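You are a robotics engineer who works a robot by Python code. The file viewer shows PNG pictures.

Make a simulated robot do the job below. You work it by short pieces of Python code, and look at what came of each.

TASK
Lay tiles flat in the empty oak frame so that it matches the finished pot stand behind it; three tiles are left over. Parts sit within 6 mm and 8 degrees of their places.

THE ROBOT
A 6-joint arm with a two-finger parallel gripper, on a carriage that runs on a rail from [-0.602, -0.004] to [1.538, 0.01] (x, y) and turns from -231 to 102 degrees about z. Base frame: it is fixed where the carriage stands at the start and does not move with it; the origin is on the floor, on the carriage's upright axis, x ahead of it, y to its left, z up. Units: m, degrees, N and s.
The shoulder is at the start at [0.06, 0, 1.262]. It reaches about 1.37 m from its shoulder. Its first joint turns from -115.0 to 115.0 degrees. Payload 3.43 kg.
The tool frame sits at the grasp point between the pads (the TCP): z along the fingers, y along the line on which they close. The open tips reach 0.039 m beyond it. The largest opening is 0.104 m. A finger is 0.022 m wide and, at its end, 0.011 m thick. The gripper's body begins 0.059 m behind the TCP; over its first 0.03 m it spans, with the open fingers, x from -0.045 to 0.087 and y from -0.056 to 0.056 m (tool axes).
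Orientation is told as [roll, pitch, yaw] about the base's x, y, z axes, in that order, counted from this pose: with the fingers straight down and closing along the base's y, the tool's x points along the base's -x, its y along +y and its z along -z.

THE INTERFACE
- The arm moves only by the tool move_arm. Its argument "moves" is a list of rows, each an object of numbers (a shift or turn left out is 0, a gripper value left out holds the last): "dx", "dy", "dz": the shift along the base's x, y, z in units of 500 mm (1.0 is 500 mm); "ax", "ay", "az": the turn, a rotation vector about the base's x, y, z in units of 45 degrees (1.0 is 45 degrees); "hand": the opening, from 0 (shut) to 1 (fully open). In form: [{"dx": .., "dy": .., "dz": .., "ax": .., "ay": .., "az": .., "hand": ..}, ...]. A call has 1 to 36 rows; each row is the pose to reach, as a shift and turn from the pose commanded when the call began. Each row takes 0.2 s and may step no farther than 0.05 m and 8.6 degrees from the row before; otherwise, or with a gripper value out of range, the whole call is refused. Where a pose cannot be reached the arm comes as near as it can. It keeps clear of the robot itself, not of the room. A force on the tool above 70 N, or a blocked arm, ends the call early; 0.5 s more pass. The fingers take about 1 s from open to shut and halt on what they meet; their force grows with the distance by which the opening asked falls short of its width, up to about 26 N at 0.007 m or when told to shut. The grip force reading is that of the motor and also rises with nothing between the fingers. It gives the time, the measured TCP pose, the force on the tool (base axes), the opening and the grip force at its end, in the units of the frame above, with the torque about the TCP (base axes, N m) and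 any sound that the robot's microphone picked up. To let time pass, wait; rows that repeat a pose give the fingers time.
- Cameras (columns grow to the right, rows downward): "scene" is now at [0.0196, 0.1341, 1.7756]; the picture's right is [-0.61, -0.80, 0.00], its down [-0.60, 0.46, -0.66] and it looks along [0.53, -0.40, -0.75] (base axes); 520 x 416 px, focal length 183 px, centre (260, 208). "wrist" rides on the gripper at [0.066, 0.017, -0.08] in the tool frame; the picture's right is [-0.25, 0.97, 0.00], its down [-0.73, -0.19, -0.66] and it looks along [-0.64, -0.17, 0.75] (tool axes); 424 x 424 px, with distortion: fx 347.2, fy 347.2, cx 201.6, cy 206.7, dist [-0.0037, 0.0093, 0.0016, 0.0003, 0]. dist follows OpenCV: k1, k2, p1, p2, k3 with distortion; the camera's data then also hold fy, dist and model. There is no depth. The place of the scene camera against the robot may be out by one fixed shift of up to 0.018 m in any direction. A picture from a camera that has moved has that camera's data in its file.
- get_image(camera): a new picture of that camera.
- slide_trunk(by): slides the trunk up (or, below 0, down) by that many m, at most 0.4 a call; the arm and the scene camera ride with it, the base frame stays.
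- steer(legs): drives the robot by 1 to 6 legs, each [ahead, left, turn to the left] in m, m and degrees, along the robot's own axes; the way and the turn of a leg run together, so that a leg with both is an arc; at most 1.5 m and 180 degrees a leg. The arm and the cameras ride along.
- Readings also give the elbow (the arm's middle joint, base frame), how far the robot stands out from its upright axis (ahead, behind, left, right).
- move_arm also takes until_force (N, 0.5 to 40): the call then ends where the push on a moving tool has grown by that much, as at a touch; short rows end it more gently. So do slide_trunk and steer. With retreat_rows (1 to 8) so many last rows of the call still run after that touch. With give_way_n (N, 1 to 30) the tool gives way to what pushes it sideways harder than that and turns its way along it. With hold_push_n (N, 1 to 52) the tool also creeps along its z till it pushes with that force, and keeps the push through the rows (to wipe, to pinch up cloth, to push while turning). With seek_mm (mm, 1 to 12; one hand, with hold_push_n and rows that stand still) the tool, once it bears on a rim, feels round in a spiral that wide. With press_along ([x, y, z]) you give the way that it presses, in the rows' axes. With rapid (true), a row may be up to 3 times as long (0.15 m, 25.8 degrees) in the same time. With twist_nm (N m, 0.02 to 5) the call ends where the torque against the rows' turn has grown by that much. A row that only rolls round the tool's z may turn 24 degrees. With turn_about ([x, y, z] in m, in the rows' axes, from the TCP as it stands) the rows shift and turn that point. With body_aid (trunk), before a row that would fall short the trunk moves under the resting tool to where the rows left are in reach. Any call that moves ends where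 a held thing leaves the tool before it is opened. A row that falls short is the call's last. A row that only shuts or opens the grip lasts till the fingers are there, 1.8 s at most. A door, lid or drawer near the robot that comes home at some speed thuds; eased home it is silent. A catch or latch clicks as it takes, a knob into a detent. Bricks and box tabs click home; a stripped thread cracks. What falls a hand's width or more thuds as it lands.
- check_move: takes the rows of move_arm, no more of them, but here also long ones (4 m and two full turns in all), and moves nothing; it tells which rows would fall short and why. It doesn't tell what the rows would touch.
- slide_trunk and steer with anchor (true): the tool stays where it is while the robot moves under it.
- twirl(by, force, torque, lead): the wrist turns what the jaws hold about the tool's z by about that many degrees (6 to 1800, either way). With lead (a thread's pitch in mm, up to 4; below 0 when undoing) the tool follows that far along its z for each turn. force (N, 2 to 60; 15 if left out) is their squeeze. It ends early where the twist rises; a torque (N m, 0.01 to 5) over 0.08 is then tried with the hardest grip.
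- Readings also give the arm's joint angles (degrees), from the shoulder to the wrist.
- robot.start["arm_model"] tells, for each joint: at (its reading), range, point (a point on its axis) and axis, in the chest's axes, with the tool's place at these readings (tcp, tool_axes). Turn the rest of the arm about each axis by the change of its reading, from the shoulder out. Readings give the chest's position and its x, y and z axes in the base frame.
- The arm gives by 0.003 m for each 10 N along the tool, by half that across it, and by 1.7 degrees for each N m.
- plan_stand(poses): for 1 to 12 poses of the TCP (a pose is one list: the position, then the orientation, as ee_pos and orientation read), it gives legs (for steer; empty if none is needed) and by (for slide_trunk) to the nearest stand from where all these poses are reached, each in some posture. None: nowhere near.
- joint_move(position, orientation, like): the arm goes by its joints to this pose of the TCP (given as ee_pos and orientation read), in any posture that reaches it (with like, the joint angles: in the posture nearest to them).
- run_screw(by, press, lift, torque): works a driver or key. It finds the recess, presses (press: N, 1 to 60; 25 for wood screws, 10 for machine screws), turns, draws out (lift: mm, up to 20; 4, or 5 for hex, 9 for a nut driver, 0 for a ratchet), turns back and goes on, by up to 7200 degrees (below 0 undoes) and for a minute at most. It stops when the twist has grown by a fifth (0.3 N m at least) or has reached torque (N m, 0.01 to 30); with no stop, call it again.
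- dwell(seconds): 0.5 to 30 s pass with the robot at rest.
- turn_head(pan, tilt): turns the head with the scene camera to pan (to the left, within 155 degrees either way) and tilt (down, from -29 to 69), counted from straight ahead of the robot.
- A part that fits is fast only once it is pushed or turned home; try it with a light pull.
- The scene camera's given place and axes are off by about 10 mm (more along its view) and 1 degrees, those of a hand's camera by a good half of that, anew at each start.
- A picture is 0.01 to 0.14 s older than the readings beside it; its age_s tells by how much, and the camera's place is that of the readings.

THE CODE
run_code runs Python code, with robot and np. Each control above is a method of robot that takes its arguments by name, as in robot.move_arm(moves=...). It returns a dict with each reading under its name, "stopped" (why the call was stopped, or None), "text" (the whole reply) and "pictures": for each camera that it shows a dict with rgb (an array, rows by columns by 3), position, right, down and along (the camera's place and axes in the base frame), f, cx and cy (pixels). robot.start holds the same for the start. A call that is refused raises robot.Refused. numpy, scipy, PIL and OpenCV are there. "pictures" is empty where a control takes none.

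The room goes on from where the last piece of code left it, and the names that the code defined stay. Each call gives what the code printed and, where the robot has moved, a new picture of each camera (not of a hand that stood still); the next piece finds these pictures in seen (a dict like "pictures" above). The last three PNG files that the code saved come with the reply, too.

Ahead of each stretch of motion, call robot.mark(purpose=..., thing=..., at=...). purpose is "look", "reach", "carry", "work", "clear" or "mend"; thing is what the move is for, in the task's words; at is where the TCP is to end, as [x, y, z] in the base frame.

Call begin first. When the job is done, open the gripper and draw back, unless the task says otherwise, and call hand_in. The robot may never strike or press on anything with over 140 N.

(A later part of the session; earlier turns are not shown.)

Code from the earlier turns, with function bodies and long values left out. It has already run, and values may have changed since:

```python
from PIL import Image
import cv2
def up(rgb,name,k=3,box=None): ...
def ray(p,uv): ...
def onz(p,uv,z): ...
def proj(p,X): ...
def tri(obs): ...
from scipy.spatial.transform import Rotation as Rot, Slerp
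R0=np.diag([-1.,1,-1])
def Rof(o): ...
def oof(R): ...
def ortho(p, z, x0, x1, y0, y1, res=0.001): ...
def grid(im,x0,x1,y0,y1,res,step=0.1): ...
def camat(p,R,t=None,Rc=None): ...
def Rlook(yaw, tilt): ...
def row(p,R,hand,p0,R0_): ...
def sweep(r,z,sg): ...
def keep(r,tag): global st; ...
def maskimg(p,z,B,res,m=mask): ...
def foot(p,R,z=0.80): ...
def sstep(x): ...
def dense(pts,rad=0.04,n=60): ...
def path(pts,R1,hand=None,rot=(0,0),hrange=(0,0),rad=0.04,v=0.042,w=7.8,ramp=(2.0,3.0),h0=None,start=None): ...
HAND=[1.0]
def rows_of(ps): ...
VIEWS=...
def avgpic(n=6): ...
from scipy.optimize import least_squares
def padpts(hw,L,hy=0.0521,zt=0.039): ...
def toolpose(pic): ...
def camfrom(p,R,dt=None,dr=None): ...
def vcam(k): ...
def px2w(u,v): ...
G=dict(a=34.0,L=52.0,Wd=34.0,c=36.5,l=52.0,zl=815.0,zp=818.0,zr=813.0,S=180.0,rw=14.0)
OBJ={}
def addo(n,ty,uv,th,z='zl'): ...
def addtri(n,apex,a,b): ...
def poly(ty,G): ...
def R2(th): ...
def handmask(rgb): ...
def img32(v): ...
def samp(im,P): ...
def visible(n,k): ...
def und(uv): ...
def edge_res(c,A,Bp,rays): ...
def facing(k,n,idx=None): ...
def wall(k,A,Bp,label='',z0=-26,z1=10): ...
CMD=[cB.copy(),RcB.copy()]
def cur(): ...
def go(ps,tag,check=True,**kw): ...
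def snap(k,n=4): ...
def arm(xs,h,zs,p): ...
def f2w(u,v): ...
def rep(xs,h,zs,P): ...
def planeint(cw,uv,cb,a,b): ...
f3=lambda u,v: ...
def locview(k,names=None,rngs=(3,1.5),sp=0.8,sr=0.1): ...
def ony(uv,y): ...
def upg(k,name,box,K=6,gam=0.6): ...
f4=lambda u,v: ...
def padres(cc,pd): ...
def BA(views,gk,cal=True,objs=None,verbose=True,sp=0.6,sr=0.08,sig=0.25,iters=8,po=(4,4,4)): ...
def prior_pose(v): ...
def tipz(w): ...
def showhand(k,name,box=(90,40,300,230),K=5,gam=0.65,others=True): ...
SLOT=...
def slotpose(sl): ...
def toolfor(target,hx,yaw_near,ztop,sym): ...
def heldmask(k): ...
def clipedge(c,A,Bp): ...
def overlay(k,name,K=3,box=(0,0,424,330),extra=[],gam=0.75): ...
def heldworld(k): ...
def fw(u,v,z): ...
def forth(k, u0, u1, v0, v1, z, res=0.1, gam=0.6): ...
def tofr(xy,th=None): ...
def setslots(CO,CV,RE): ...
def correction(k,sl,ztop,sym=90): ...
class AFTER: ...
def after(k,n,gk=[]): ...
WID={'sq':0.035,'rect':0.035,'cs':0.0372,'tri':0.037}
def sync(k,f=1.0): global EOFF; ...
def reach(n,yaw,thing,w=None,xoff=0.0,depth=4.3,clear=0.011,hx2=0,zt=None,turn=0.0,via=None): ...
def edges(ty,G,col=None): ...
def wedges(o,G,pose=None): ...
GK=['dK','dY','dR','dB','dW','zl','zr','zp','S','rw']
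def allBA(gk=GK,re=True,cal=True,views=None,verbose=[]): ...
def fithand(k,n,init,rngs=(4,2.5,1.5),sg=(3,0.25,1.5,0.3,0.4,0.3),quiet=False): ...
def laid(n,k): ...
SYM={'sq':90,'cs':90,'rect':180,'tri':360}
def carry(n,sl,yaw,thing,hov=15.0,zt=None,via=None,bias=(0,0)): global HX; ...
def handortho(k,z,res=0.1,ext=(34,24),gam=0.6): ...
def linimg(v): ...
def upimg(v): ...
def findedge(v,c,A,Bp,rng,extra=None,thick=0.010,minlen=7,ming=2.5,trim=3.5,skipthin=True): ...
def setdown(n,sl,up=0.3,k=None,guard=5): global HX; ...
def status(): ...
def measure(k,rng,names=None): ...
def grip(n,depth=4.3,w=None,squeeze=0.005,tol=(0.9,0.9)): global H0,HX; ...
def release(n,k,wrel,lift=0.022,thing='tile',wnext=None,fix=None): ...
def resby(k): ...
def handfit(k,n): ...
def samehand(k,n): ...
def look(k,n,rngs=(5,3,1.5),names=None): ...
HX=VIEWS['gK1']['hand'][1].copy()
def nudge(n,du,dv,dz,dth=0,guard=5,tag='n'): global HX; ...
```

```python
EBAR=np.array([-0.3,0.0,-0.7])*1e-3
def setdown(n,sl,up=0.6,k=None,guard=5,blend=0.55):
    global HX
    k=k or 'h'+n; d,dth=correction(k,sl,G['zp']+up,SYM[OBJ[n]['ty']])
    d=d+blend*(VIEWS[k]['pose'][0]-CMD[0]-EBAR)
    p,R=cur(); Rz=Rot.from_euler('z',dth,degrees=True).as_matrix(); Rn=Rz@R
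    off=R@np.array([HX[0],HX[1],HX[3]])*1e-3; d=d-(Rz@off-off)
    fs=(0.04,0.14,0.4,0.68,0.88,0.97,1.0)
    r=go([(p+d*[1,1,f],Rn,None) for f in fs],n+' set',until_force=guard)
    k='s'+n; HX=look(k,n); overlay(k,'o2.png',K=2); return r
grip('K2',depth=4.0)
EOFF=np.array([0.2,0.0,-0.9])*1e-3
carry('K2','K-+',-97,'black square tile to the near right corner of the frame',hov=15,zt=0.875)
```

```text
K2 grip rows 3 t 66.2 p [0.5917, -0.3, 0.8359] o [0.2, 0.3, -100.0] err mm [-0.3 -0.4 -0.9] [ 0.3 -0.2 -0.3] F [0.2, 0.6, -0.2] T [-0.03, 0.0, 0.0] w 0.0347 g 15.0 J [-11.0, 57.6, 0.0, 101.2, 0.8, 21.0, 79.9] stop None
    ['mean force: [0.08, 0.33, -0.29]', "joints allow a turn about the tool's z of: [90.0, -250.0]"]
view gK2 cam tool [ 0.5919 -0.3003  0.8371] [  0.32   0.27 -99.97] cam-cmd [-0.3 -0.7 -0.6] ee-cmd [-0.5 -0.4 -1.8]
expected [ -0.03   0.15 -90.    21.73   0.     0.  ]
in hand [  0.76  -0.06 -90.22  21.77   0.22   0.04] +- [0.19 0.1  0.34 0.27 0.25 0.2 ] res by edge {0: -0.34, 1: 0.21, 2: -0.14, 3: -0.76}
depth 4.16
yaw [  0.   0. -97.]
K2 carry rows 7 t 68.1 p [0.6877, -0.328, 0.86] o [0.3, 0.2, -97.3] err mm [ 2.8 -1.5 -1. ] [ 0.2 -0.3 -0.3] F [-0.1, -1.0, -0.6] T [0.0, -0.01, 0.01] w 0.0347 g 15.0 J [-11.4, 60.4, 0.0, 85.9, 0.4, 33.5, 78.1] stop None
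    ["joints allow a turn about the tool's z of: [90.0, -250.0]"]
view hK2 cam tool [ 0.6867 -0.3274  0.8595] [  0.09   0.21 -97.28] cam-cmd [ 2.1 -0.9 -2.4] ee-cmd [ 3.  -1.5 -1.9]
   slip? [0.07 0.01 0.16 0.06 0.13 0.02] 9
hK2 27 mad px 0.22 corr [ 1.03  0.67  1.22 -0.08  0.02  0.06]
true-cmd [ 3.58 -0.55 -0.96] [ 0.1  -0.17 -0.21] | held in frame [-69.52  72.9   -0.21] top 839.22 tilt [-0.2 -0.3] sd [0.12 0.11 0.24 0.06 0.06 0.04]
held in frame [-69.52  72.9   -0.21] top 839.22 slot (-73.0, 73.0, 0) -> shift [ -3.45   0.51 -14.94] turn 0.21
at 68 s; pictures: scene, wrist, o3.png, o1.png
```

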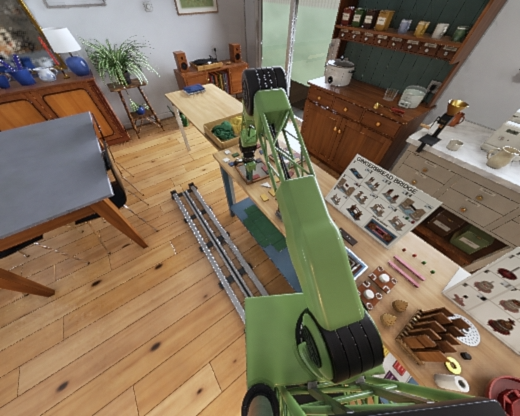

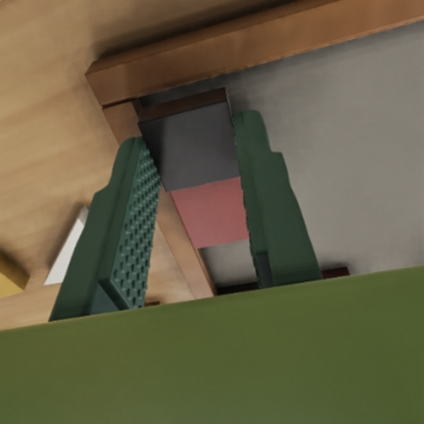

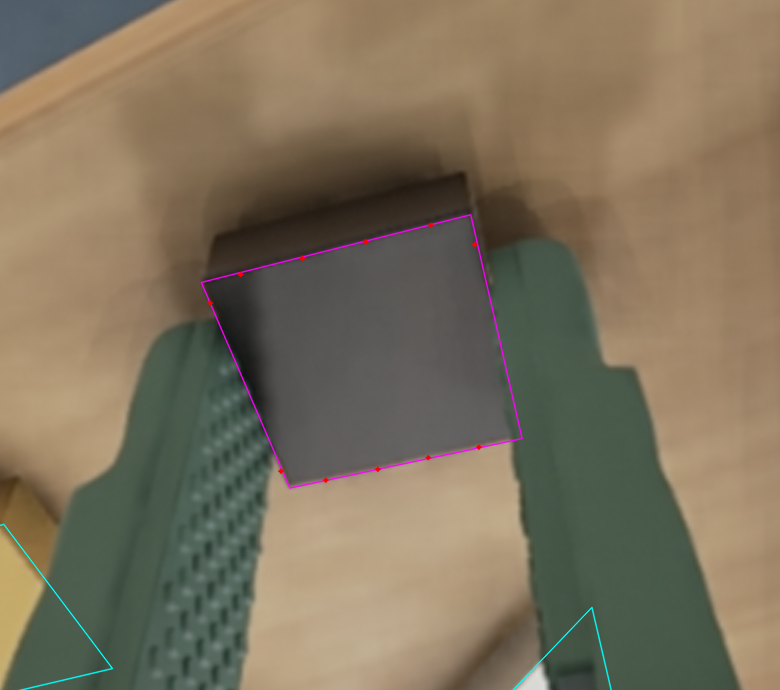

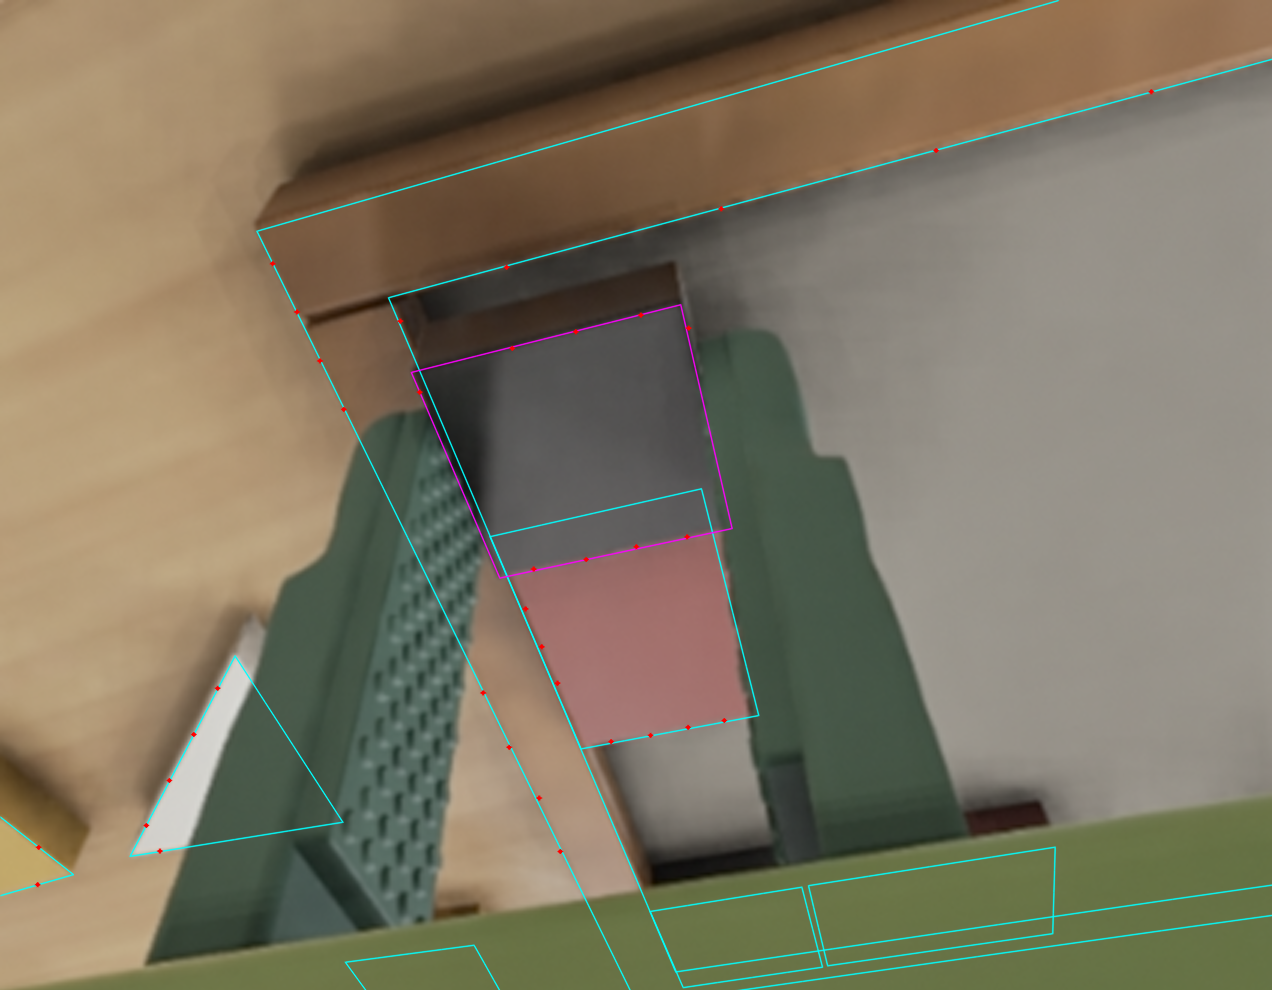

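```python
G.update(ch=1.6,cz=1.6)
_wedges=wedges
def wedges(o,G,pose=None):
    pose=o['pose'] if pose is None else pose; Rm=R2(pose[2]); z=G[o['z']]+o.get('dz',0)
    E=[(np.r_[Rm@a+pose[:2],z]*1e-3,np.r_[Rm@b+pose[:2],z]*1e-3) for a,b in edges(o['ty'],G,o.get('col'))]
    if o['ty']=='frame':
        I=np.array([[1,1],[-1,1],[-1,-1],[1,-1.]])[::-1]*(G['S']/2-G['ch'])
        E+=[(np.r_[Rm@I[i]+pose[:2],z-G['cz']]*1e-3,np.r_[Rm@I[(i+1)%4]+pose[:2],z-G['cz']]*1e-3) for i in range(4)]
    return E
def measure(k,rng,names=None):
    v=VIEWS[k]; c=vcam(k); obs=[]
    occ=np.zeros((424,424),np.uint8)
    for n,o in OBJ.items():
        if o['z']=='zp' and visible(n,k):
            P=np.array([e[0] for e in wedges(o,G)]); P=np.r_[P,P-[0,0,0.008]]
            if ((P-c['position'])@c['along']).min()>0.02: cv2.fillConvexPoly(occ,cv2.convexHull(np.clip(proj(c,P),-2000,2000).round().astype(np.int32)),1)
    occ=cv2.dilate(occ,np.ones((7,7),np.uint8)); ex=v.get('extra'); exf=occ if ex is None else occ|ex
    for n in (names or OBJ):
        o=OBJ[n]
        if not visible(n,k): continue
        for i,(A,Bp) in enumerate(wedges(o,G)):
            isf=o['ty']=='frame'; th=0.012 if not isf else (0.016 if i<4 else 0.005); e_=exf if isf else ex
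            r_=rng if o['z']!='zp' else min(rng,2.5); wf=1.0
            if isf and i>=4:
                d=(Bp-A)/np.linalg.norm(Bp-A); t=np.cross(d,[0,0,1])@(c['position']-A)/(c['position'][2]-A[2])   # >0: the wall is seen
                if (i<8)!=(t>0.08): continue
                if i>=8 and (t>0.03 or t<-0.7): continue
                if i<8: r_=min(rng,2.0); wf=0.6
            e=findedge(v,c,A,Bp,r_,extra=e_,thick=th,skipthin=not(isf and i>=4))
            if not e: e=[(uv,w*0.4) for uv,w in findedge(v,c,A,Bp,r_,extra=e_,thick=th,skipthin=False)]
            for uv,w in e: obs.append((n,i,uv,w*wf))
    v['obs']=obs; return obs
VIEWS['hK2'].pop('pose'); VIEWS['hK2']['corr']=np.zeros(6); VIEWS['hK2']['pose']=prior_pose(VIEWS['hK2'])
locview('hK2',rngs=(4,2.5,1.5),sp=0.5,sr=0.07)
GK=['dK','dY','dR','dB','dW','zl','zr','zp','S','rw','sc','ch']
allBA(GK); allBA(GK); status(); resby('hK2'); overlay('hK2','o1.png'); print(G['sc'],OBJ['FR']['pose'],G['S']/2-G['ch'])
print({k:float(round(v['corr'][2],1)) for k,v in VIEWS.items()})
print((VIEWS['hK2']['pose'][0]-CMD[0])*1000); correction('hK2','K-+',G['zp'])
```

```text
hK2 35 mad px 0.29 corr [ 0.6  -0.38  0.6  -0.05  0.01 -0.05]
cal [  6.52   4.47 -16.07  -0.18  -0.48   0.02] +- [0.15 0.08 0.29 0.02 0.03 0.03] pad [10.43 69.75  0.97 18.79] padrms 0.63
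dK 0.84(0.06) dY 0.77(0.07) dR 0.89(0.08) dB 0.96(0.07) dW 0.68(0.06) zl 813.98(0.30) zr 818.20(0.30) zp 824.06(0.30) S 184.40(0.16) rw 13.34(0.06) sc 1.00(0.00) ch 1.54(0.06)
hK2 35 mad px 0.20 corr [ 0.44 -0.06  0.56 -0.06  0.01 -0.01]
cal [  6.53   4.48 -16.07  -0.18  -0.48   0.02] +- [0.15 0.08 0.29 0.02 0.03 0.03] pad [10.43 69.75  0.98 18.79] padrms 0.64
dK 0.86(0.06) dY 0.78(0.07) dR 0.91(0.08) dB 0.97(0.07) dW 0.69(0.06) zl 814.00(0.30) zr 818.16(0.30) zp 824.11(0.30) S 184.43(0.16) rw 13.35(0.06) sc 1.00(0.00) ch 1.52(0.06)
hK2 35 mad px 0.15 corr [ 0.45  0.03  0.66 -0.06  0.01 -0.  ]
LK3 [-73.02 -72.93   0.21] | LR2 [-28.31 -72.65  -0.06] | LR1 [-72.82  27.05   0.41] | LK1 [ 73.1  -73.25   1.33] | 
hK2 Y2.2:-0.07 Y2.3:0.09 WT1.1:0.02 WT1.2:-0.15 FR.0:-0.17 FR.1:0.18 FR.5:-0.30 FR.10:0.00 LR1.2:-0.27 LR1.3:-0.06
0.9994686025426688 [ 748.57018647 -406.70125726   -6.76589543] 90.68972646585391
{'W0': -0.2, 'W1': -0.2, 'A': -0.1, 'B': 0.6, 'B2': 0.5, 'g1': 0.1, 'g1b': 0.3, 'g1d': -0.6, 'h1': -0.2, 'h1b': -0.1, 'a1': -0.2, 'rR2': 0.5, 'gR2': 0.1, 'hR2': -0.1, 'sR2': 0.1, 'aR2': 0.0, 'rR1': -0.1, 'gR1': 0.2, 'hR1': -1.2, 'sR1': -0.5, 'aR1': -0.9, 'rK1': -0.6, 'gK1': 0.0, 'hK1': 0.8, 'sK1': 0.4, 'nK1': 0.4, 'aK1': -0.6, 'rK2': 0.9, 'gK2': -0.1, 'hK2': 0.7}
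[ 2.99872259 -1.19428897 -1.52087543]
held in frame [-69.78  72.1   -0.3 ] top 838.66 slot (-73.0, 73.0, 0) -> shift [ -3.09   1.27 -14.54] turn 0.30
at 68 s; pictures: o1.png
```

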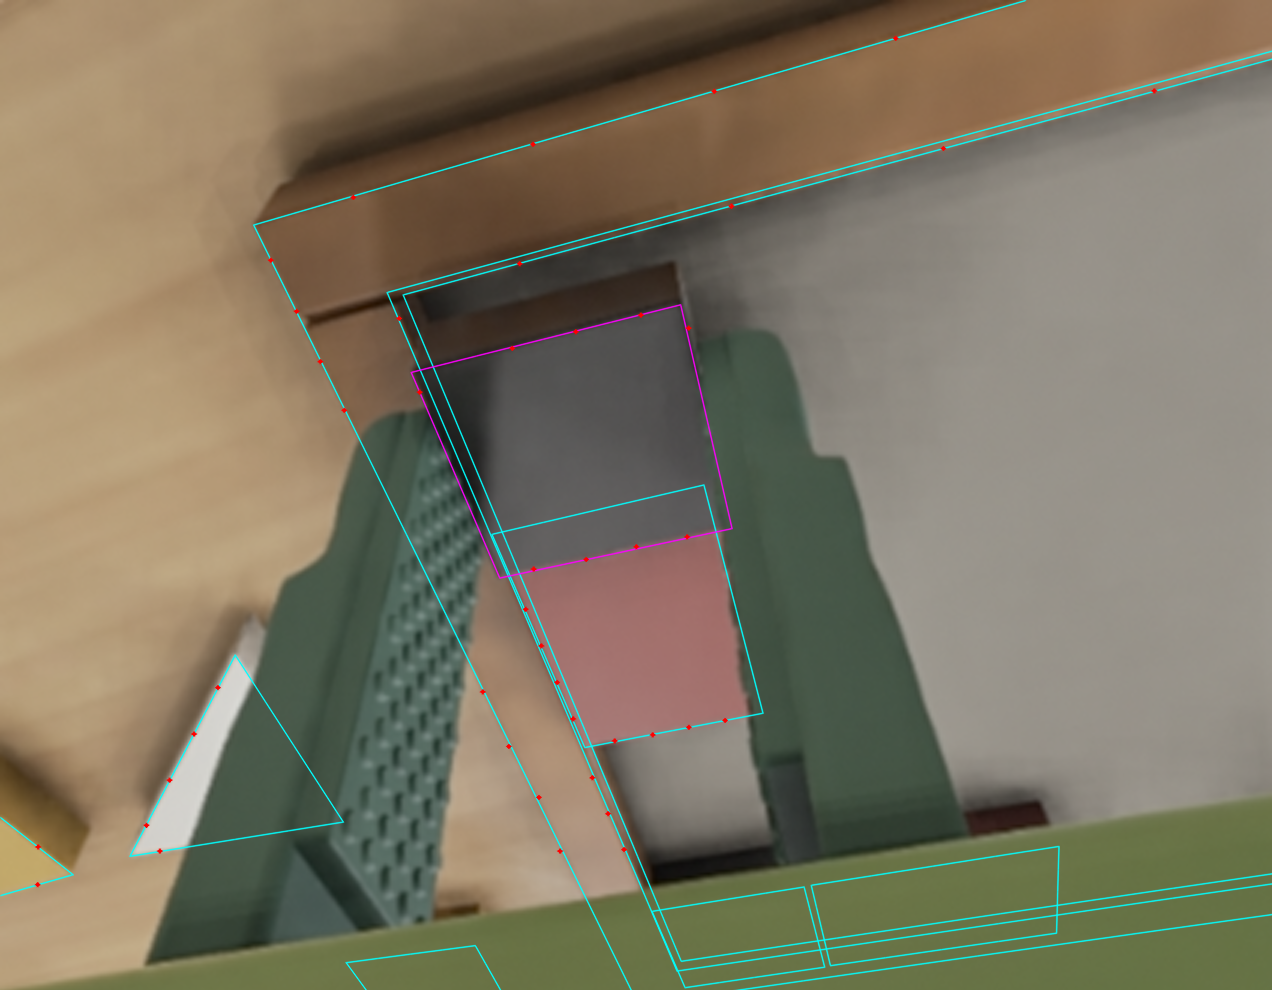

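```python
WID.update(sq=0.0348,rect=0.0348,cs=0.037,tri=0.0367)
r=setdown('K2','K-+')
```

```text
held in frame [-69.78  72.1   -0.3 ] top 838.66 slot (-73.0, 73.0, 0) -> shift [ -3.09   1.27 -13.94] turn 0.30
K2 set rows 7 t 69.8 p [0.6836, -0.325, 0.8515] o [0.2, 0.1, -96.8] err mm [0.  0.9 4.8] [ 0.1 -0.2 -0.1] F [0.9, -0.2, 0.4] T [-0.01, -0.01, 0.01] w 0.0347 g 15.2 J [-11.3, 60.8, 0.0, 86.5, 0.4, 32.5, 77.5] stop stopped in row 6: the force on the tool changed by as much as was asked; the commanded pose now lies on the row's line, as far along as the tool got
    ["joints allow a turn about the tool's z of: [90.0, -250.0]", "stopped in row 6: the force on the tool changed by as much as was asked; the commanded pose now lies on the row's line, as far along as the tool got"]
view sK2 cam tool [ 0.6828 -0.3275  0.8524] [  0.26   0.26 -96.8 ] cam-cmd [-0.6 -1.6  4.9] ee-cmd [0.2 0.9 3.9]
   slip? [ 0.02 -0.04 -0.2   0.09  0.11 -0.01] 10
sK2 32 mad px 0.12 corr [ 0.65 -0.52 -0.31 -0.03  0.01 -0.02]
true-cmd [ 0.46 -0.89  4.09] [ 0.14 -0.25 -0.1 ] | held in frame [-73.65  72.57   0.17] top 829.88 tilt [-0.2 -0.4] sd [0.09 0.09 0.2  0.06 0.05 0.04]
at 70 s; pictures: scene, wrist, o2.png
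```

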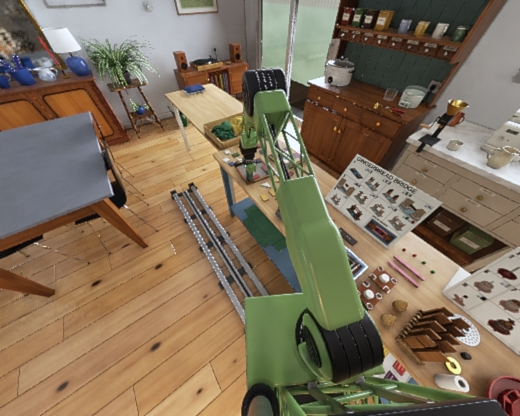

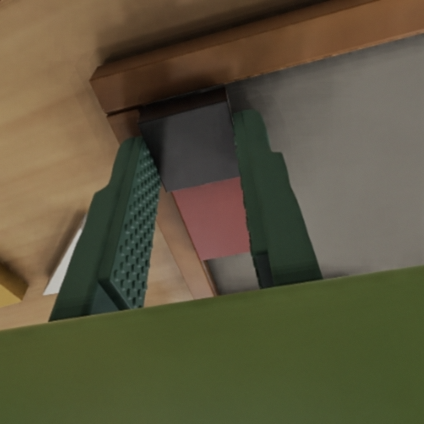

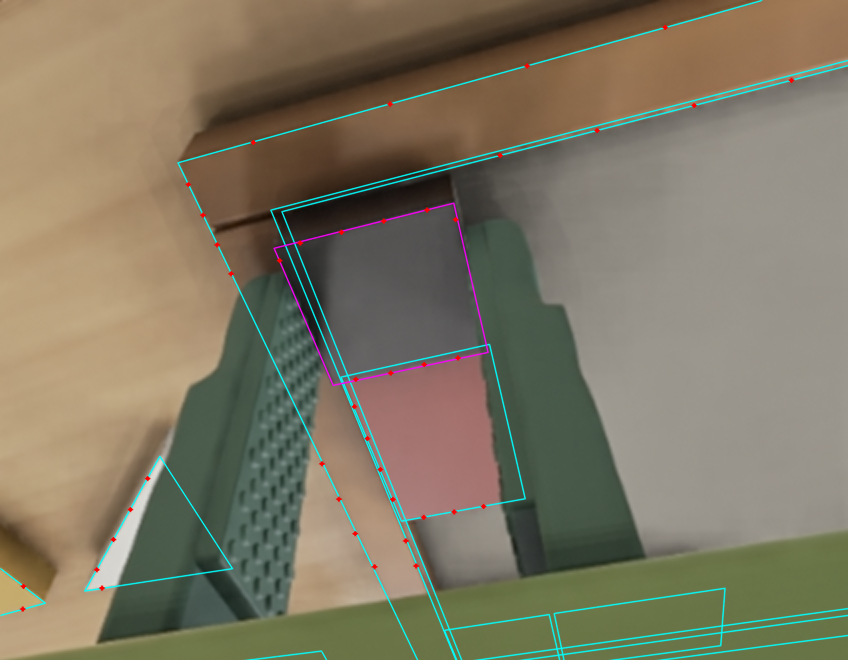

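```python
CMD[0]=CMD[0]+[0,0,0.0046]
d=np.r_[R2(OBJ['FR']['pose'][2])@[1.1,0.0],-5.0]*1e-3; p,R=cur()
r=go([(p+d*[1,1,f],R,None) for f in (0,0.15,0.5,0.8,0.95,1)],'K2 down',until_force=5)
HX=look('nK2','K2'); overlay('nK2','o2.png',K=2)
```

```text
K2 down rows 6 t 71.3 p [0.6851, -0.326, 0.8455] o [0.2, 0.1, -96.7] err mm [ 0.4  0.  -0.8] [ 0.1 -0.2  0. ] F [0.7, -0.6, -0.6] T [-0.03, -0.01, -0.02] w 0.0347 g 15.3 J [-11.4, 61.2, 0.0, 86.3, 0.4, 32.4, 77.6] stop None
    ["joints allow a turn about the tool's z of: [90.0, -250.0]"]
view nK2 cam tool [ 0.6843 -0.3257  0.846 ] [  0.15   0.21 -96.83] cam-cmd [-0.2  0.3 -1.1] ee-cmd [ 0.6  0.  -1.7]
   slip? [-0.04  0.   -0.19  0.07  0.03 -0.01] 10
nK2 31 mad px 0.12 corr [-0.03 -0.6   0.32 -0.02  0.01 -0.  ]
true-cmd [ 0.18 -0.47 -1.07] [ 0.13 -0.17 -0.07] | held in frame [-72.91  72.95   0.19] top 824.31 tilt [-0.2 -0.4] sd [0.1  0.09 0.19 0.06 0.05 0.04]
at 71 s; pictures: scene, wrist, o2.png
```

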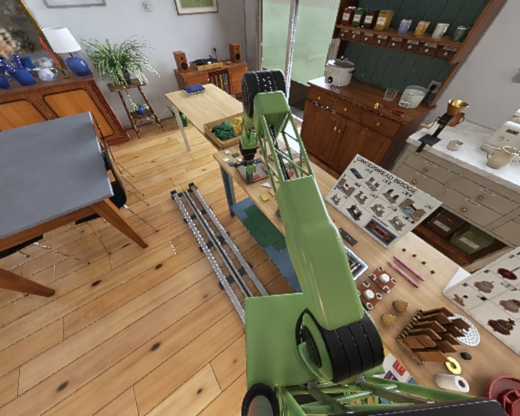

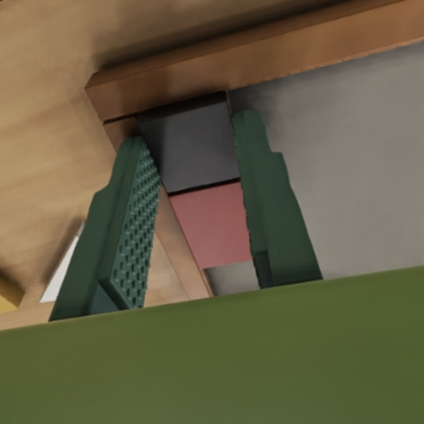

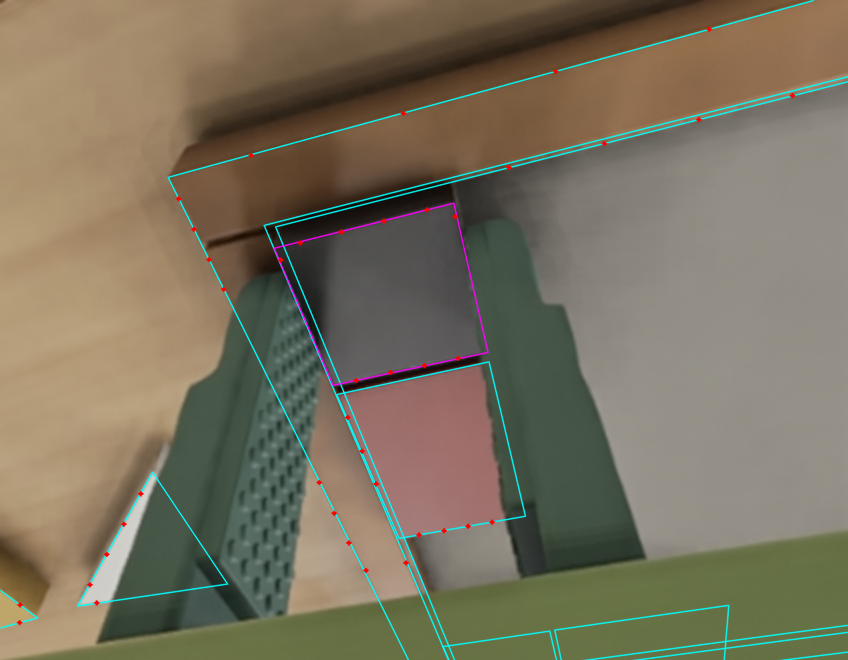

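```python
release('K2','nK2',0.040,thing='black square tile',wnext=0.045)
def prof(t,T,ra,rd):
    tt=np.linspace(0,T,600); v=np.sin(np.pi/2*np.clip(tt/ra,0,1))**2*np.sin(np.pi/2*np.clip((T-tt)/rd,0,1))**2
    c=np.r_[0,np.cumsum(v[1:]+v[:-1])]; return np.interp(t,tt,c/c[-1])
def hop(p1,R1,zt,t0=1.0,tail=1.0,tl=3.5,td=4.5,v=0.045,w=8.0,ra=3.0,rd=5.0):
    """lift, glide and sink, overlapping; t0: rows before the glide begins, tail: rows after it ends"""
    p0,Ra=cur(); rv=Rot.from_matrix(R1@Ra.T).as_rotvec(); ang=np.degrees(np.linalg.norm(rv)); D=np.linalg.norm((p1-p0)[:2])
    T=max(D/v,ang/w,1.5)+(ra+rd)/2; T=max(T,0.85*(ra+rd)); N=int(np.ceil(t0+T+tail)); T=N-t0-tail; out=[]
    for k in range(1,N+1):
        f=prof(k-t0,T,ra,rd)
        z=p0[2]+(zt-p0[2])*prof(k,tl,tl/2,tl/2)+(p1[2]-zt)*prof(k-(N-td),td,td*0.4,td*0.6)
        out.append((np.r_[p0[:2]+(p1-p0)[:2]*f,z],Rot.from_rotvec(rv*f).as_matrix()@Ra,None))
    return out
def reach(n,yaw,thing,w=None,xoff=0.0,depth=4.0,clear=0.011,zt=None,dry=False):
    o=OBJ[n]['pose']; w=w or WID[OBJ[n]['ty']]; R=Rof([0,0,yaw]); c=np.array([xoff,0,0.])
    if OBJ[n]['ty']=='tri': o=np.r_[o[:2]+R2(o[2])@[WID['tri']*1000/6,0],o[2]]
    pg=np.r_[o[:2]*1e-3,(G['zl']-depth)*1e-3+tipz(w)]-R@c*1e-3
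    p,_=cur(); ps=hop(pg,R,zt or max(0.872,p[2]),t0=0,tail=2.0,td=5.0)
    h=(w+clear)/0.104; ps=[(a,b,h if abs(h-HAND[0])*0.104>0.0032 else None) for a,b,_ in ps]
    if dry:
        for a,b,_ in ps: print(((a-pg)*1000).round(1),oof(b)[2].round(1))
        return
    robot.mark(purpose='reach',thing=thing,at=pg.round(4).tolist())
    r=go(ps,n+' reach'); k='r'+n; snap(k)
    for rng in (5,2.5,1.5):
        measure(k,rng); BA([k],[],cal=False,objs=[m for m in OBJ if OBJ[m]['z']=='zl' and (m==n or OBJ[m].get('sd',np.ones(3)*9).max()>0.6)],verbose=rng==1.5,sp=0.45,sr=0.07,po=(1.5,1.5,2))
    p,R=VIEWS[k]['pose']; o=OBJ[n]['pose']; t=R.T@(np.r_[o[:2],G['zl']]-p*1000)
    print('tile in tool',t.round(2),'angle %.1f'%((oof(R)[2]-o[2]+45)%90-45),'depth at contact %.2f'%(tipz(w)*1000-t[2]),'true-cmd',((p-CMD[0])*1000).round(2),Rot.from_matrix(R@CMD[1].T).as_rotvec(degrees=True).round(2))
    overlay(k,'o2.png',K=2); return k
def carry(n,sl,yaw,thing,hov=15.0,zt=None,dry=False):
    global HX
    ph,Rh=toolfor(slotpose(sl),HX,yaw,G['zp']+hov,SYM[OBJ[n]['ty']])
    p,R=cur(); ps=hop(ph,Rh,zt or 0.874,t0=1.2,tail=0.7,td=4.5)
    if dry:
        for a,b,_ in ps: print(((a-p)*1000).round(1),((a-ph)*1000).round(1),oof(b)[2].round(1))
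        return
    robot.mark(purpose='carry',thing=thing,at=(ph-[0,0,hov*1e-3]).round(4).tolist())
    r=go(ps,n+' carry')
    k='h'+n; HX=look(k,n); overlay(k,'o1.png'); correction(k,sl,G['zp'],SYM[OBJ[n]['ty']]); return k
EOFF=np.array([-0.2,0.0,-0.9])*1e-3
print(OBJ['R3']['pose']); reach('R3',OBJ['R3']['pose'][2],'red oblong tile',dry=True)
Bq=(0.53,0.67,-0.64,-0.53)
Image.fromarray(grid(ortho(vcam('A'),0.818,*Bq,0.0002),*Bq,0.0002,0.01)).save('o3.png')
```

```text
K2 release rows 5 t 72.9 p [0.6834, -0.3265, 0.8683] o [0.2, 0.0, -96.7] err mm [-1.3 -0.5  0. ] [-0.  -0.2  0. ] F [0.0, 0.9, -0.2] T [0.0, 0.02, 0.05] w 0.0449 g 0.0 J [-11.3, 59.7, 0.0, 86.5, 0.3, 33.6, 77.5] stop None
    ["joints allow a turn about the tool's z of: [90.0, -250.0]"]
view aK2 cam tool [ 0.6845 -0.3282  0.8695] [  0.34   0.22 -96.79] cam-cmd [ 0.  -2.2  0.3] ee-cmd [-1.1 -0.5 -0.9]
aK2 52 mad px 0.24 corr [ 0.46 -0.3   0.03 -0.04 -0.   -0.04]
laid K2 [-73.52  73.13   0.03] +- [0.08 0.08 0.29] true-cmd [-0.07 -1.63 -0.25]
LK3 [-73.02 -72.93   0.21] | LR2 [-28.31 -72.65  -0.06] | LR1 [-72.82  27.05   0.41] | LK1 [ 73.1  -73.25   1.33] | LK2 [-73.52  73.13   0.03] | 
[ 574.78175785 -588.57344063  -72.91232788]
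[108.2 259.3  32.8] -96.4
[100.3 240.6  34.7] -94.7
[ 86.  206.3  36. ] -91.6
[ 70.4 168.8  36. ] -88.2
[ 54.8 131.3  36. ] -84.8
[39.1 93.8 36. ] -81.4
[24.  57.5 36. ] -78.1
[11.6 27.9 36. ] -75.4
[ 3.8  9.1 33.4] -73.7
[ 0.5  1.2 21.6] -73.0
[0.  0.  8.5] -72.9
[0.  0.  1.2] -72.9
[0. 0. 0.] -72.9
at 73 s; pictures: scene, wrist, o1.png, o3.png
```

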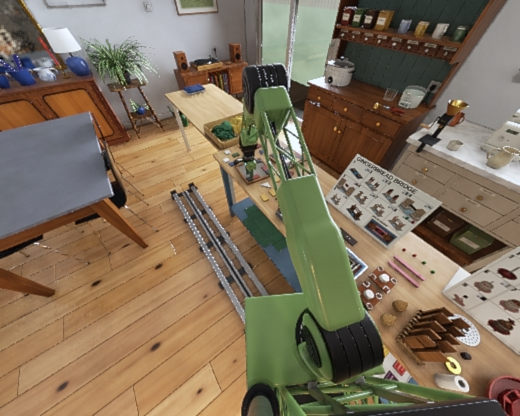

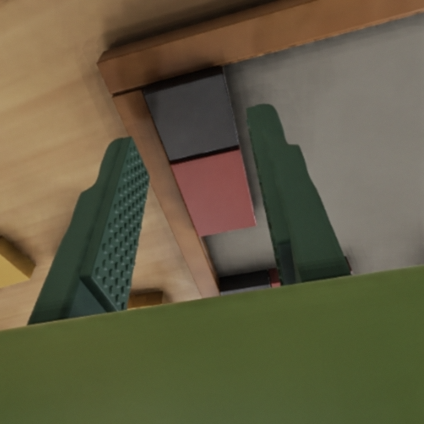

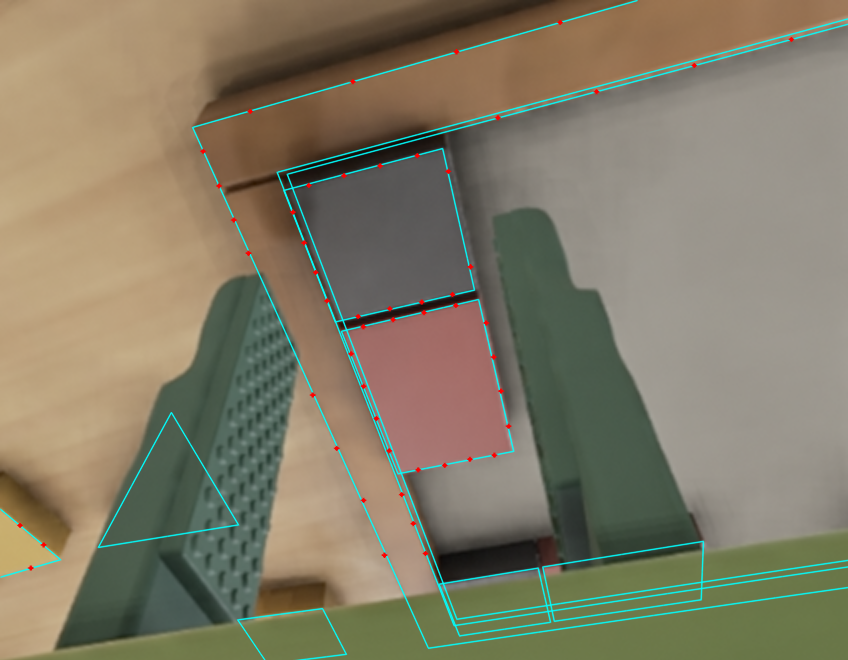

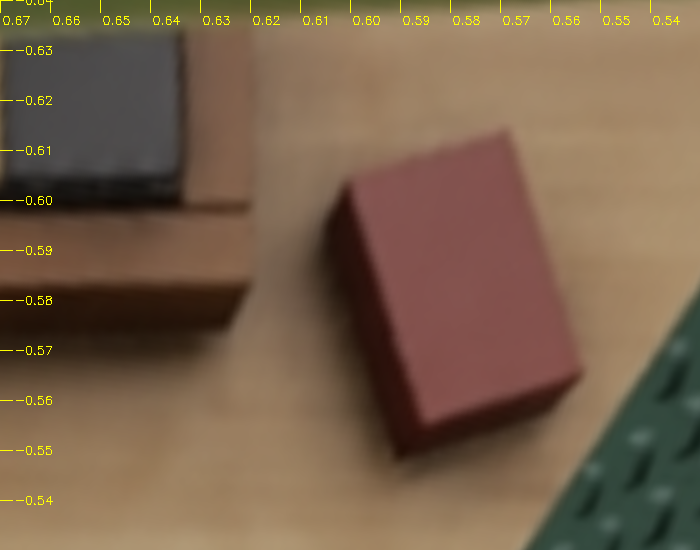

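```python
reach('R3',OBJ['R3']['pose'][2],'red oblong tile')
```

```text
R3 reach rows 13 t 75.9 p [0.5757, -0.5886, 0.8356] o [-0.2, 0.2, -72.9] err mm [ 0.9 -0.  -0.4] [0.1 0.2 0. ] F [-0.3, 0.2, -0.4] T [0.02, -0.02, -0.01] w 0.0449 g 0.1 J [6.2, 63.3, 0.0, 81.5, 0.0, 35.4, 36.5] stop None
    ["joints allow a turn about the tool's z of: [130.0, -210.0]"]
view rR3 cam tool [ 0.5737 -0.5904  0.8369] [ -0.2    0.19 -72.98] cam-cmd [-1.3 -1.8  0.1] ee-cmd [ 0.7 -0.  -1.3]
rR3 21 mad px 0.18 corr [ 0.2   0.06  0.44 -0.01 -0.01  0.  ]
tile in tool [ 1.03  0.92 22.71] angle 0.2 depth at contact 3.25 true-cmd [-0.07 -0.87 -0.15] [ 0.12  0.24 -0.04]
at 76 s; pictures: scene, wrist, o2.png
```

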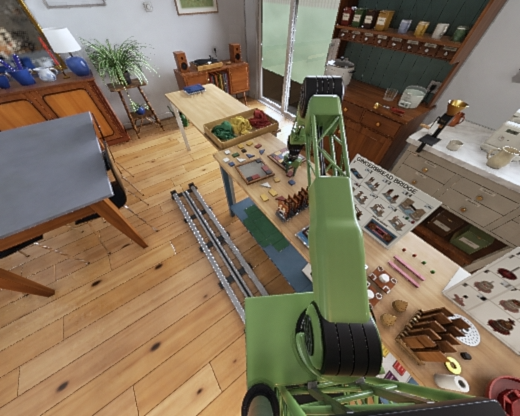

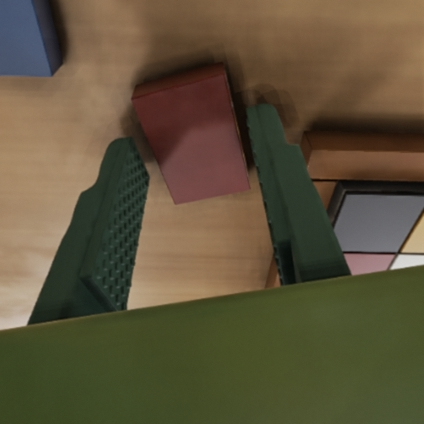

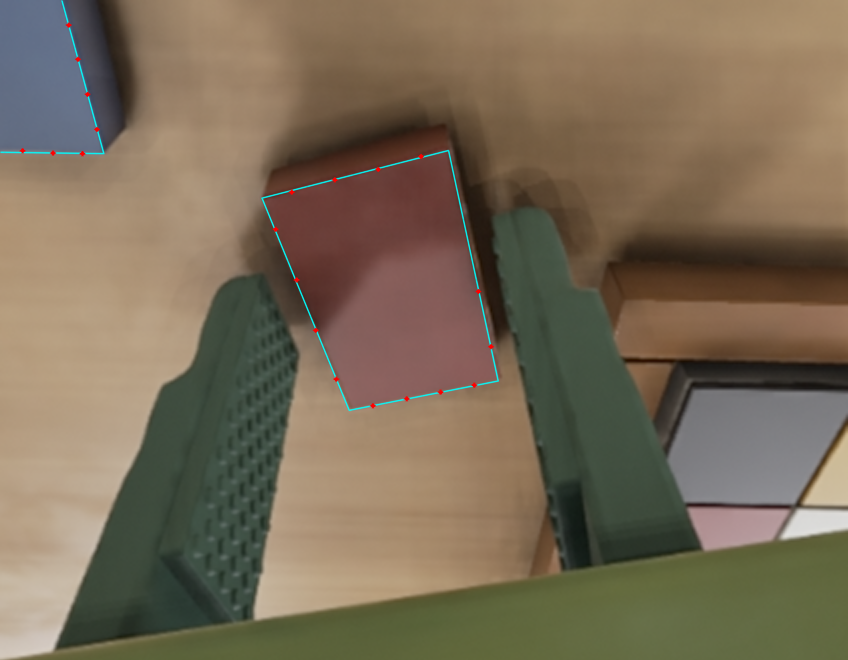

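```python
def setdown(n,sl,up=0.6,k=None,guard=6,blend=0.7,ins=(0,0),endx=0.0):
    """ins: offset (frame axes, mm) kept while the foot passes the neighbours' tops and the chamfer"""
    global HX
    k=k or 'h'+n; d,dth=correction(k,sl,G['zp']+up,SYM[OBJ[n]['ty']])
    d=d+blend*(VIEWS[k]['pose'][0]-CMD[0]-EBAR)
    p,R=cur(); Rz=Rot.from_euler('z',dth,degrees=True).as_matrix(); Rn=Rz@R
    off=R@np.array([HX[0],HX[1],HX[3]])*1e-3; d=d-(Rz@off-off)
    i=np.r_[R2(OBJ['FR']['pose'][2])@np.array(ins,float),0]*1e-3
    fs=[(0.04,1),(0.14,1),(0.38,1),(0.64,1),(0.82,1),(0.93,0.6),(0.98,0.15),(1.0,0)]
    r=go([(p+d*[1,1,f]+i*g_,Rn,None) for f,g_ in fs],n+' set',until_force=guard)
    k='s'+n; HX=look(k,n); overlay(k,'o2.png',K=2); return r
grip('R3',depth=4.3,tol=(0.9,0.7))
EOFF=EBAR.copy()
SLOT['leftR']=(72.7,-27.6,90)
carry('R3','leftR',-97,'red oblong tile to the left column of the frame',hov=15)
```

```text
R3 grip rows 3 t 77.0 p [0.5762, -0.589, 0.8343] o [-0.2, 0.2, -72.9] err mm [ 0.5 -0.7 -0.6] [0.1 0.2 0. ] F [-0.3, 0.8, 0.7] T [0.01, 0.02, -0.01] w 0.0346 g 14.8 J [6.2, 63.4, 0.0, 81.5, -0.1, 35.4, 36.6] stop None
    ['mean force: [-0.09, 0.24, -0.19]', "joints allow a turn about the tool's z of: [130.0, -210.0]"]
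view gR3 cam tool [ 0.5755 -0.5894  0.8346] [ -0.2    0.24 -72.9 ] cam-cmd [-0.4 -1.1 -1.2] ee-cmd [ 0.3 -0.7 -1.5]
expected [ 1.04  0.15  0.   21.46  0.    0.  ]
in hand [ 0.46  0.22  1.02 21.33  0.12  0.1 ] +- [0.22 0.09 0.26 0.28 0.25 0.19] res by edge {0: 0.59, 1: 0.02, 2: 0.55, 3: -0.07}
depth 4.59
R3 carry rows 13 t 80.0 p [0.8174, -0.4444, 0.8603] o [0.1, 0.4, -95.7] err mm [ 0.1 -1.3 -0.1] [ 0.4 -0.1  0. ] F [0.4, -0.1, -0.7] T [0.01, -0.01, 0.0] w 0.0346 g 15.3 J [-7.7, 72.7, 0.0, 51.2, 0.4, 56.2, 73.0] stop None
    ["joints allow a turn about the tool's z of: [100.0, -240.0]"]
view hR3 cam tool [ 0.8165 -0.4446  0.8604] [  0.08   0.4  -95.72] cam-cmd [-1.1 -1.5 -0.7] ee-cmd [-0.2 -1.3 -0.8]
   slip? [-0.1   0.28 -0.64 -0.01 -0.08  0.02] 12
hR3 47 mad px 0.19 corr [-0.06  0.47  0.08 -0.02 -0.03  0.05]
true-cmd [-0.68 -0.93 -0.7 ] [ 0.37 -0.15  0.09] | held in frame [ 72.47 -28.43   0.09] top 839.12 tilt [-0.1 -0.5] sd [0.06 0.12 0.12 0.06 0.04 0.03]
held in frame [ 72.47 -28.43   0.09] top 839.12 slot (72.7, -27.6, 90) -> shift [  0.32   0.8  -15.01] turn -0.09
at 80 s; pictures: scene, wrist, o3.png, o1.png
```

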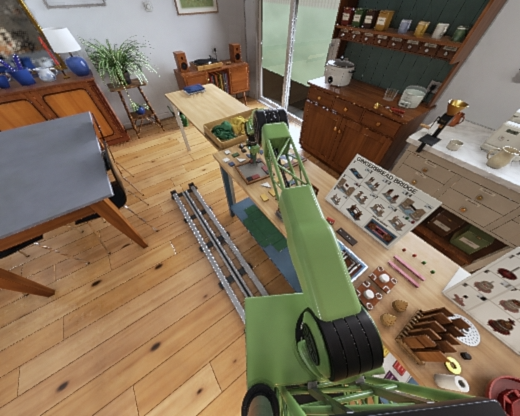

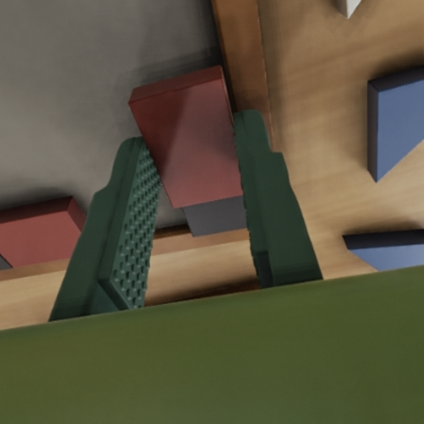

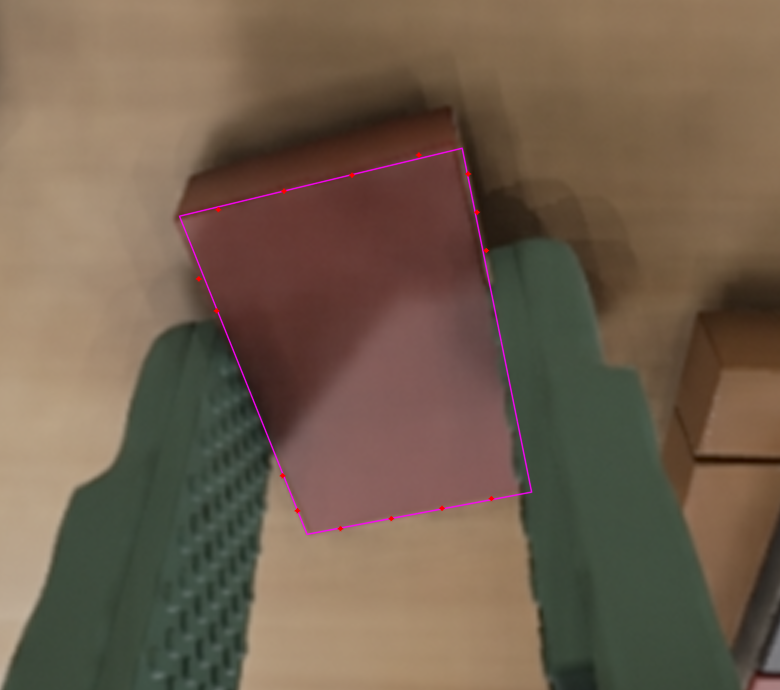

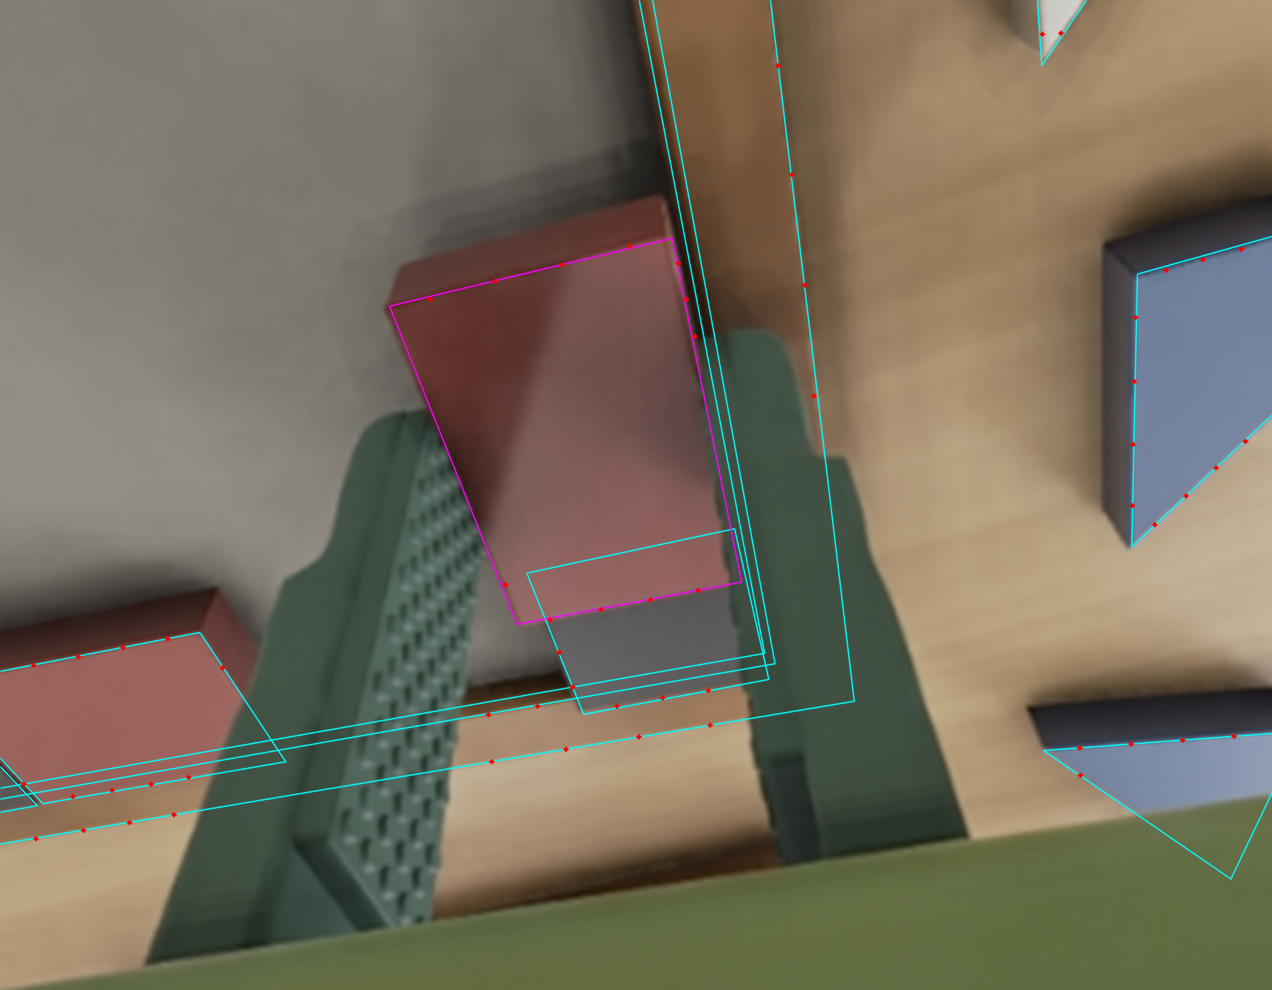

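```python
def fithand(k,n,init,rngs=(4,2.5,1.5),sg=(3,0.25,1.5,0.3,0.4,0.3),quiet=False):
    v=VIEWS[k]; c=camfrom(np.zeros(3),np.eye(3)); c['upv']=np.array([0,0,-1.]); ty,col=OBJ[n]['ty'],OBJ[n]['col']
    x=np.array(init,float); x0=x.copy()
    def E(x):
        Rm=Rot.from_euler('zyx',[x[2],x[4],x[5]],degrees=True).as_matrix()
        return [[(Rm@(R0@np.r_[q,0])+[x[0],x[1],x[3]])*1e-3 for q in e] for e in edges(ty,G,col)]
    for rng in rngs:
        ob=[]
        for i,(A,Bp) in enumerate(E(x)):
            nw=np.cross((Bp-A)/np.linalg.norm(Bp-A),c['upv']); t=nw@(c['position']-A)/(A[2]-c['position'][2])
            if -0.06<t<0.12: continue
            ob+=[(i,uv,wt*(0.6 if t>0 else 1)) for uv,wt in findedge(v,c,A,Bp,rng,thick=0.012,ming=1.5,skipthin=False,trim=3)]
        rays=und([o[1] for o in ob]); wt=np.array([max(o[2],0.3) for o in ob])
        def f(x):
            e=E(x); r=edge_res(c,np.array([e[o[0]][0] for o in ob]),np.array([e[o[0]][1] for o in ob]),rays)*wt/0.3
            return np.r_[np.sign(r)*np.sqrt(4*np.log1p(r*r/4)),(x-x0)/np.array(sg)]
        q=least_squares(f,x); x=q.x
    sd=np.sqrt(np.diag(np.linalg.inv(q.jac.T@q.jac))); rr=q.fun[:len(ob)]*0.3/wt
    if not quiet: print('in hand',x.round(2),'+-',sd.round(2),'res by edge',{i:round(float(np.mean([r for r,o in zip(rr,ob) if o[0]==i])),2) for i in sorted({o[0] for o in ob})})
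    v['hand']=(ty,x,E(x),ob); return x
def handfit(k,n):
    flat=OBJ[n]['ty']!='tri'; w=VIEWS[k]['w']; true=flat and min(abs(w-a) for a in (0.0348,0.037,0.0528))<0.00035
    return fithand(k,n,H0,sg=(2,0.15 if flat else 0.3,0.3 if true else 1.0,0.35,0.25,0.2))
HX=handfit('gR3','R3'); samehand('hR3','R3')
SLOT['leftR']=(73.0,-27.6,90)
r=setdown('R3','leftR',ins=(-0.9,0.3))
```

```text
in hand [ 0.6  -0.08  0.01 21.21  0.1   0.04] +- [0.2  0.1  0.18 0.25 0.21 0.19] res by edge {1: -0.25, 2: -0.11, 3: -0.04}
   slip? [-0.22  0.14 -0.64  0.05 -0.01 -0.08] 11
held in frame [ 72.18 -28.3    1.09] top 839.24 slot (73.0, -27.6, 90) -> shift [  0.9    0.6  -14.52] turn -1.09
R3 set rows 8 t 81.7 p [0.8179, -0.4432, 0.8463] o [-0.2, 0.4, -96.9] err mm [ 0.  -0.   0.4] [ 0.4  0.2 -0.1] F [-2.1, 0.6, 0.6] T [0.02, 0.1, -0.05] w 0.0346 g 15.3 J [-7.7, 73.7, 0.0, 50.6, 0.4, 56.0, 74.2] stop None
    ["joints allow a turn about the tool's z of: [90.0, -240.0]"]
view sR3 cam tool [ 0.8179 -0.4438  0.8469] [ -0.17   0.35 -96.88] cam-cmd [-0.2 -0.6  0.2] ee-cmd [-0.3 -0.  -0.3]
   slip? [-0.16  0.18 -0.49  0.1   0.01 -0.07] 11
sR3 42 mad px 0.25 corr [-0.37  0.02  0.04  0.04 -0.07  0.01]
true-cmd [-0.63 -0.29 -0.01] [ 0.42  0.07 -0.03] | held in frame [ 72.7  -27.63  -0.12] top 825.41 tilt [ 0.1 -0.5] sd [0.05 0.13 0.13 0.06 0.04 0.04]
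at 82 s; pictures: scene, wrist, o2.png
```

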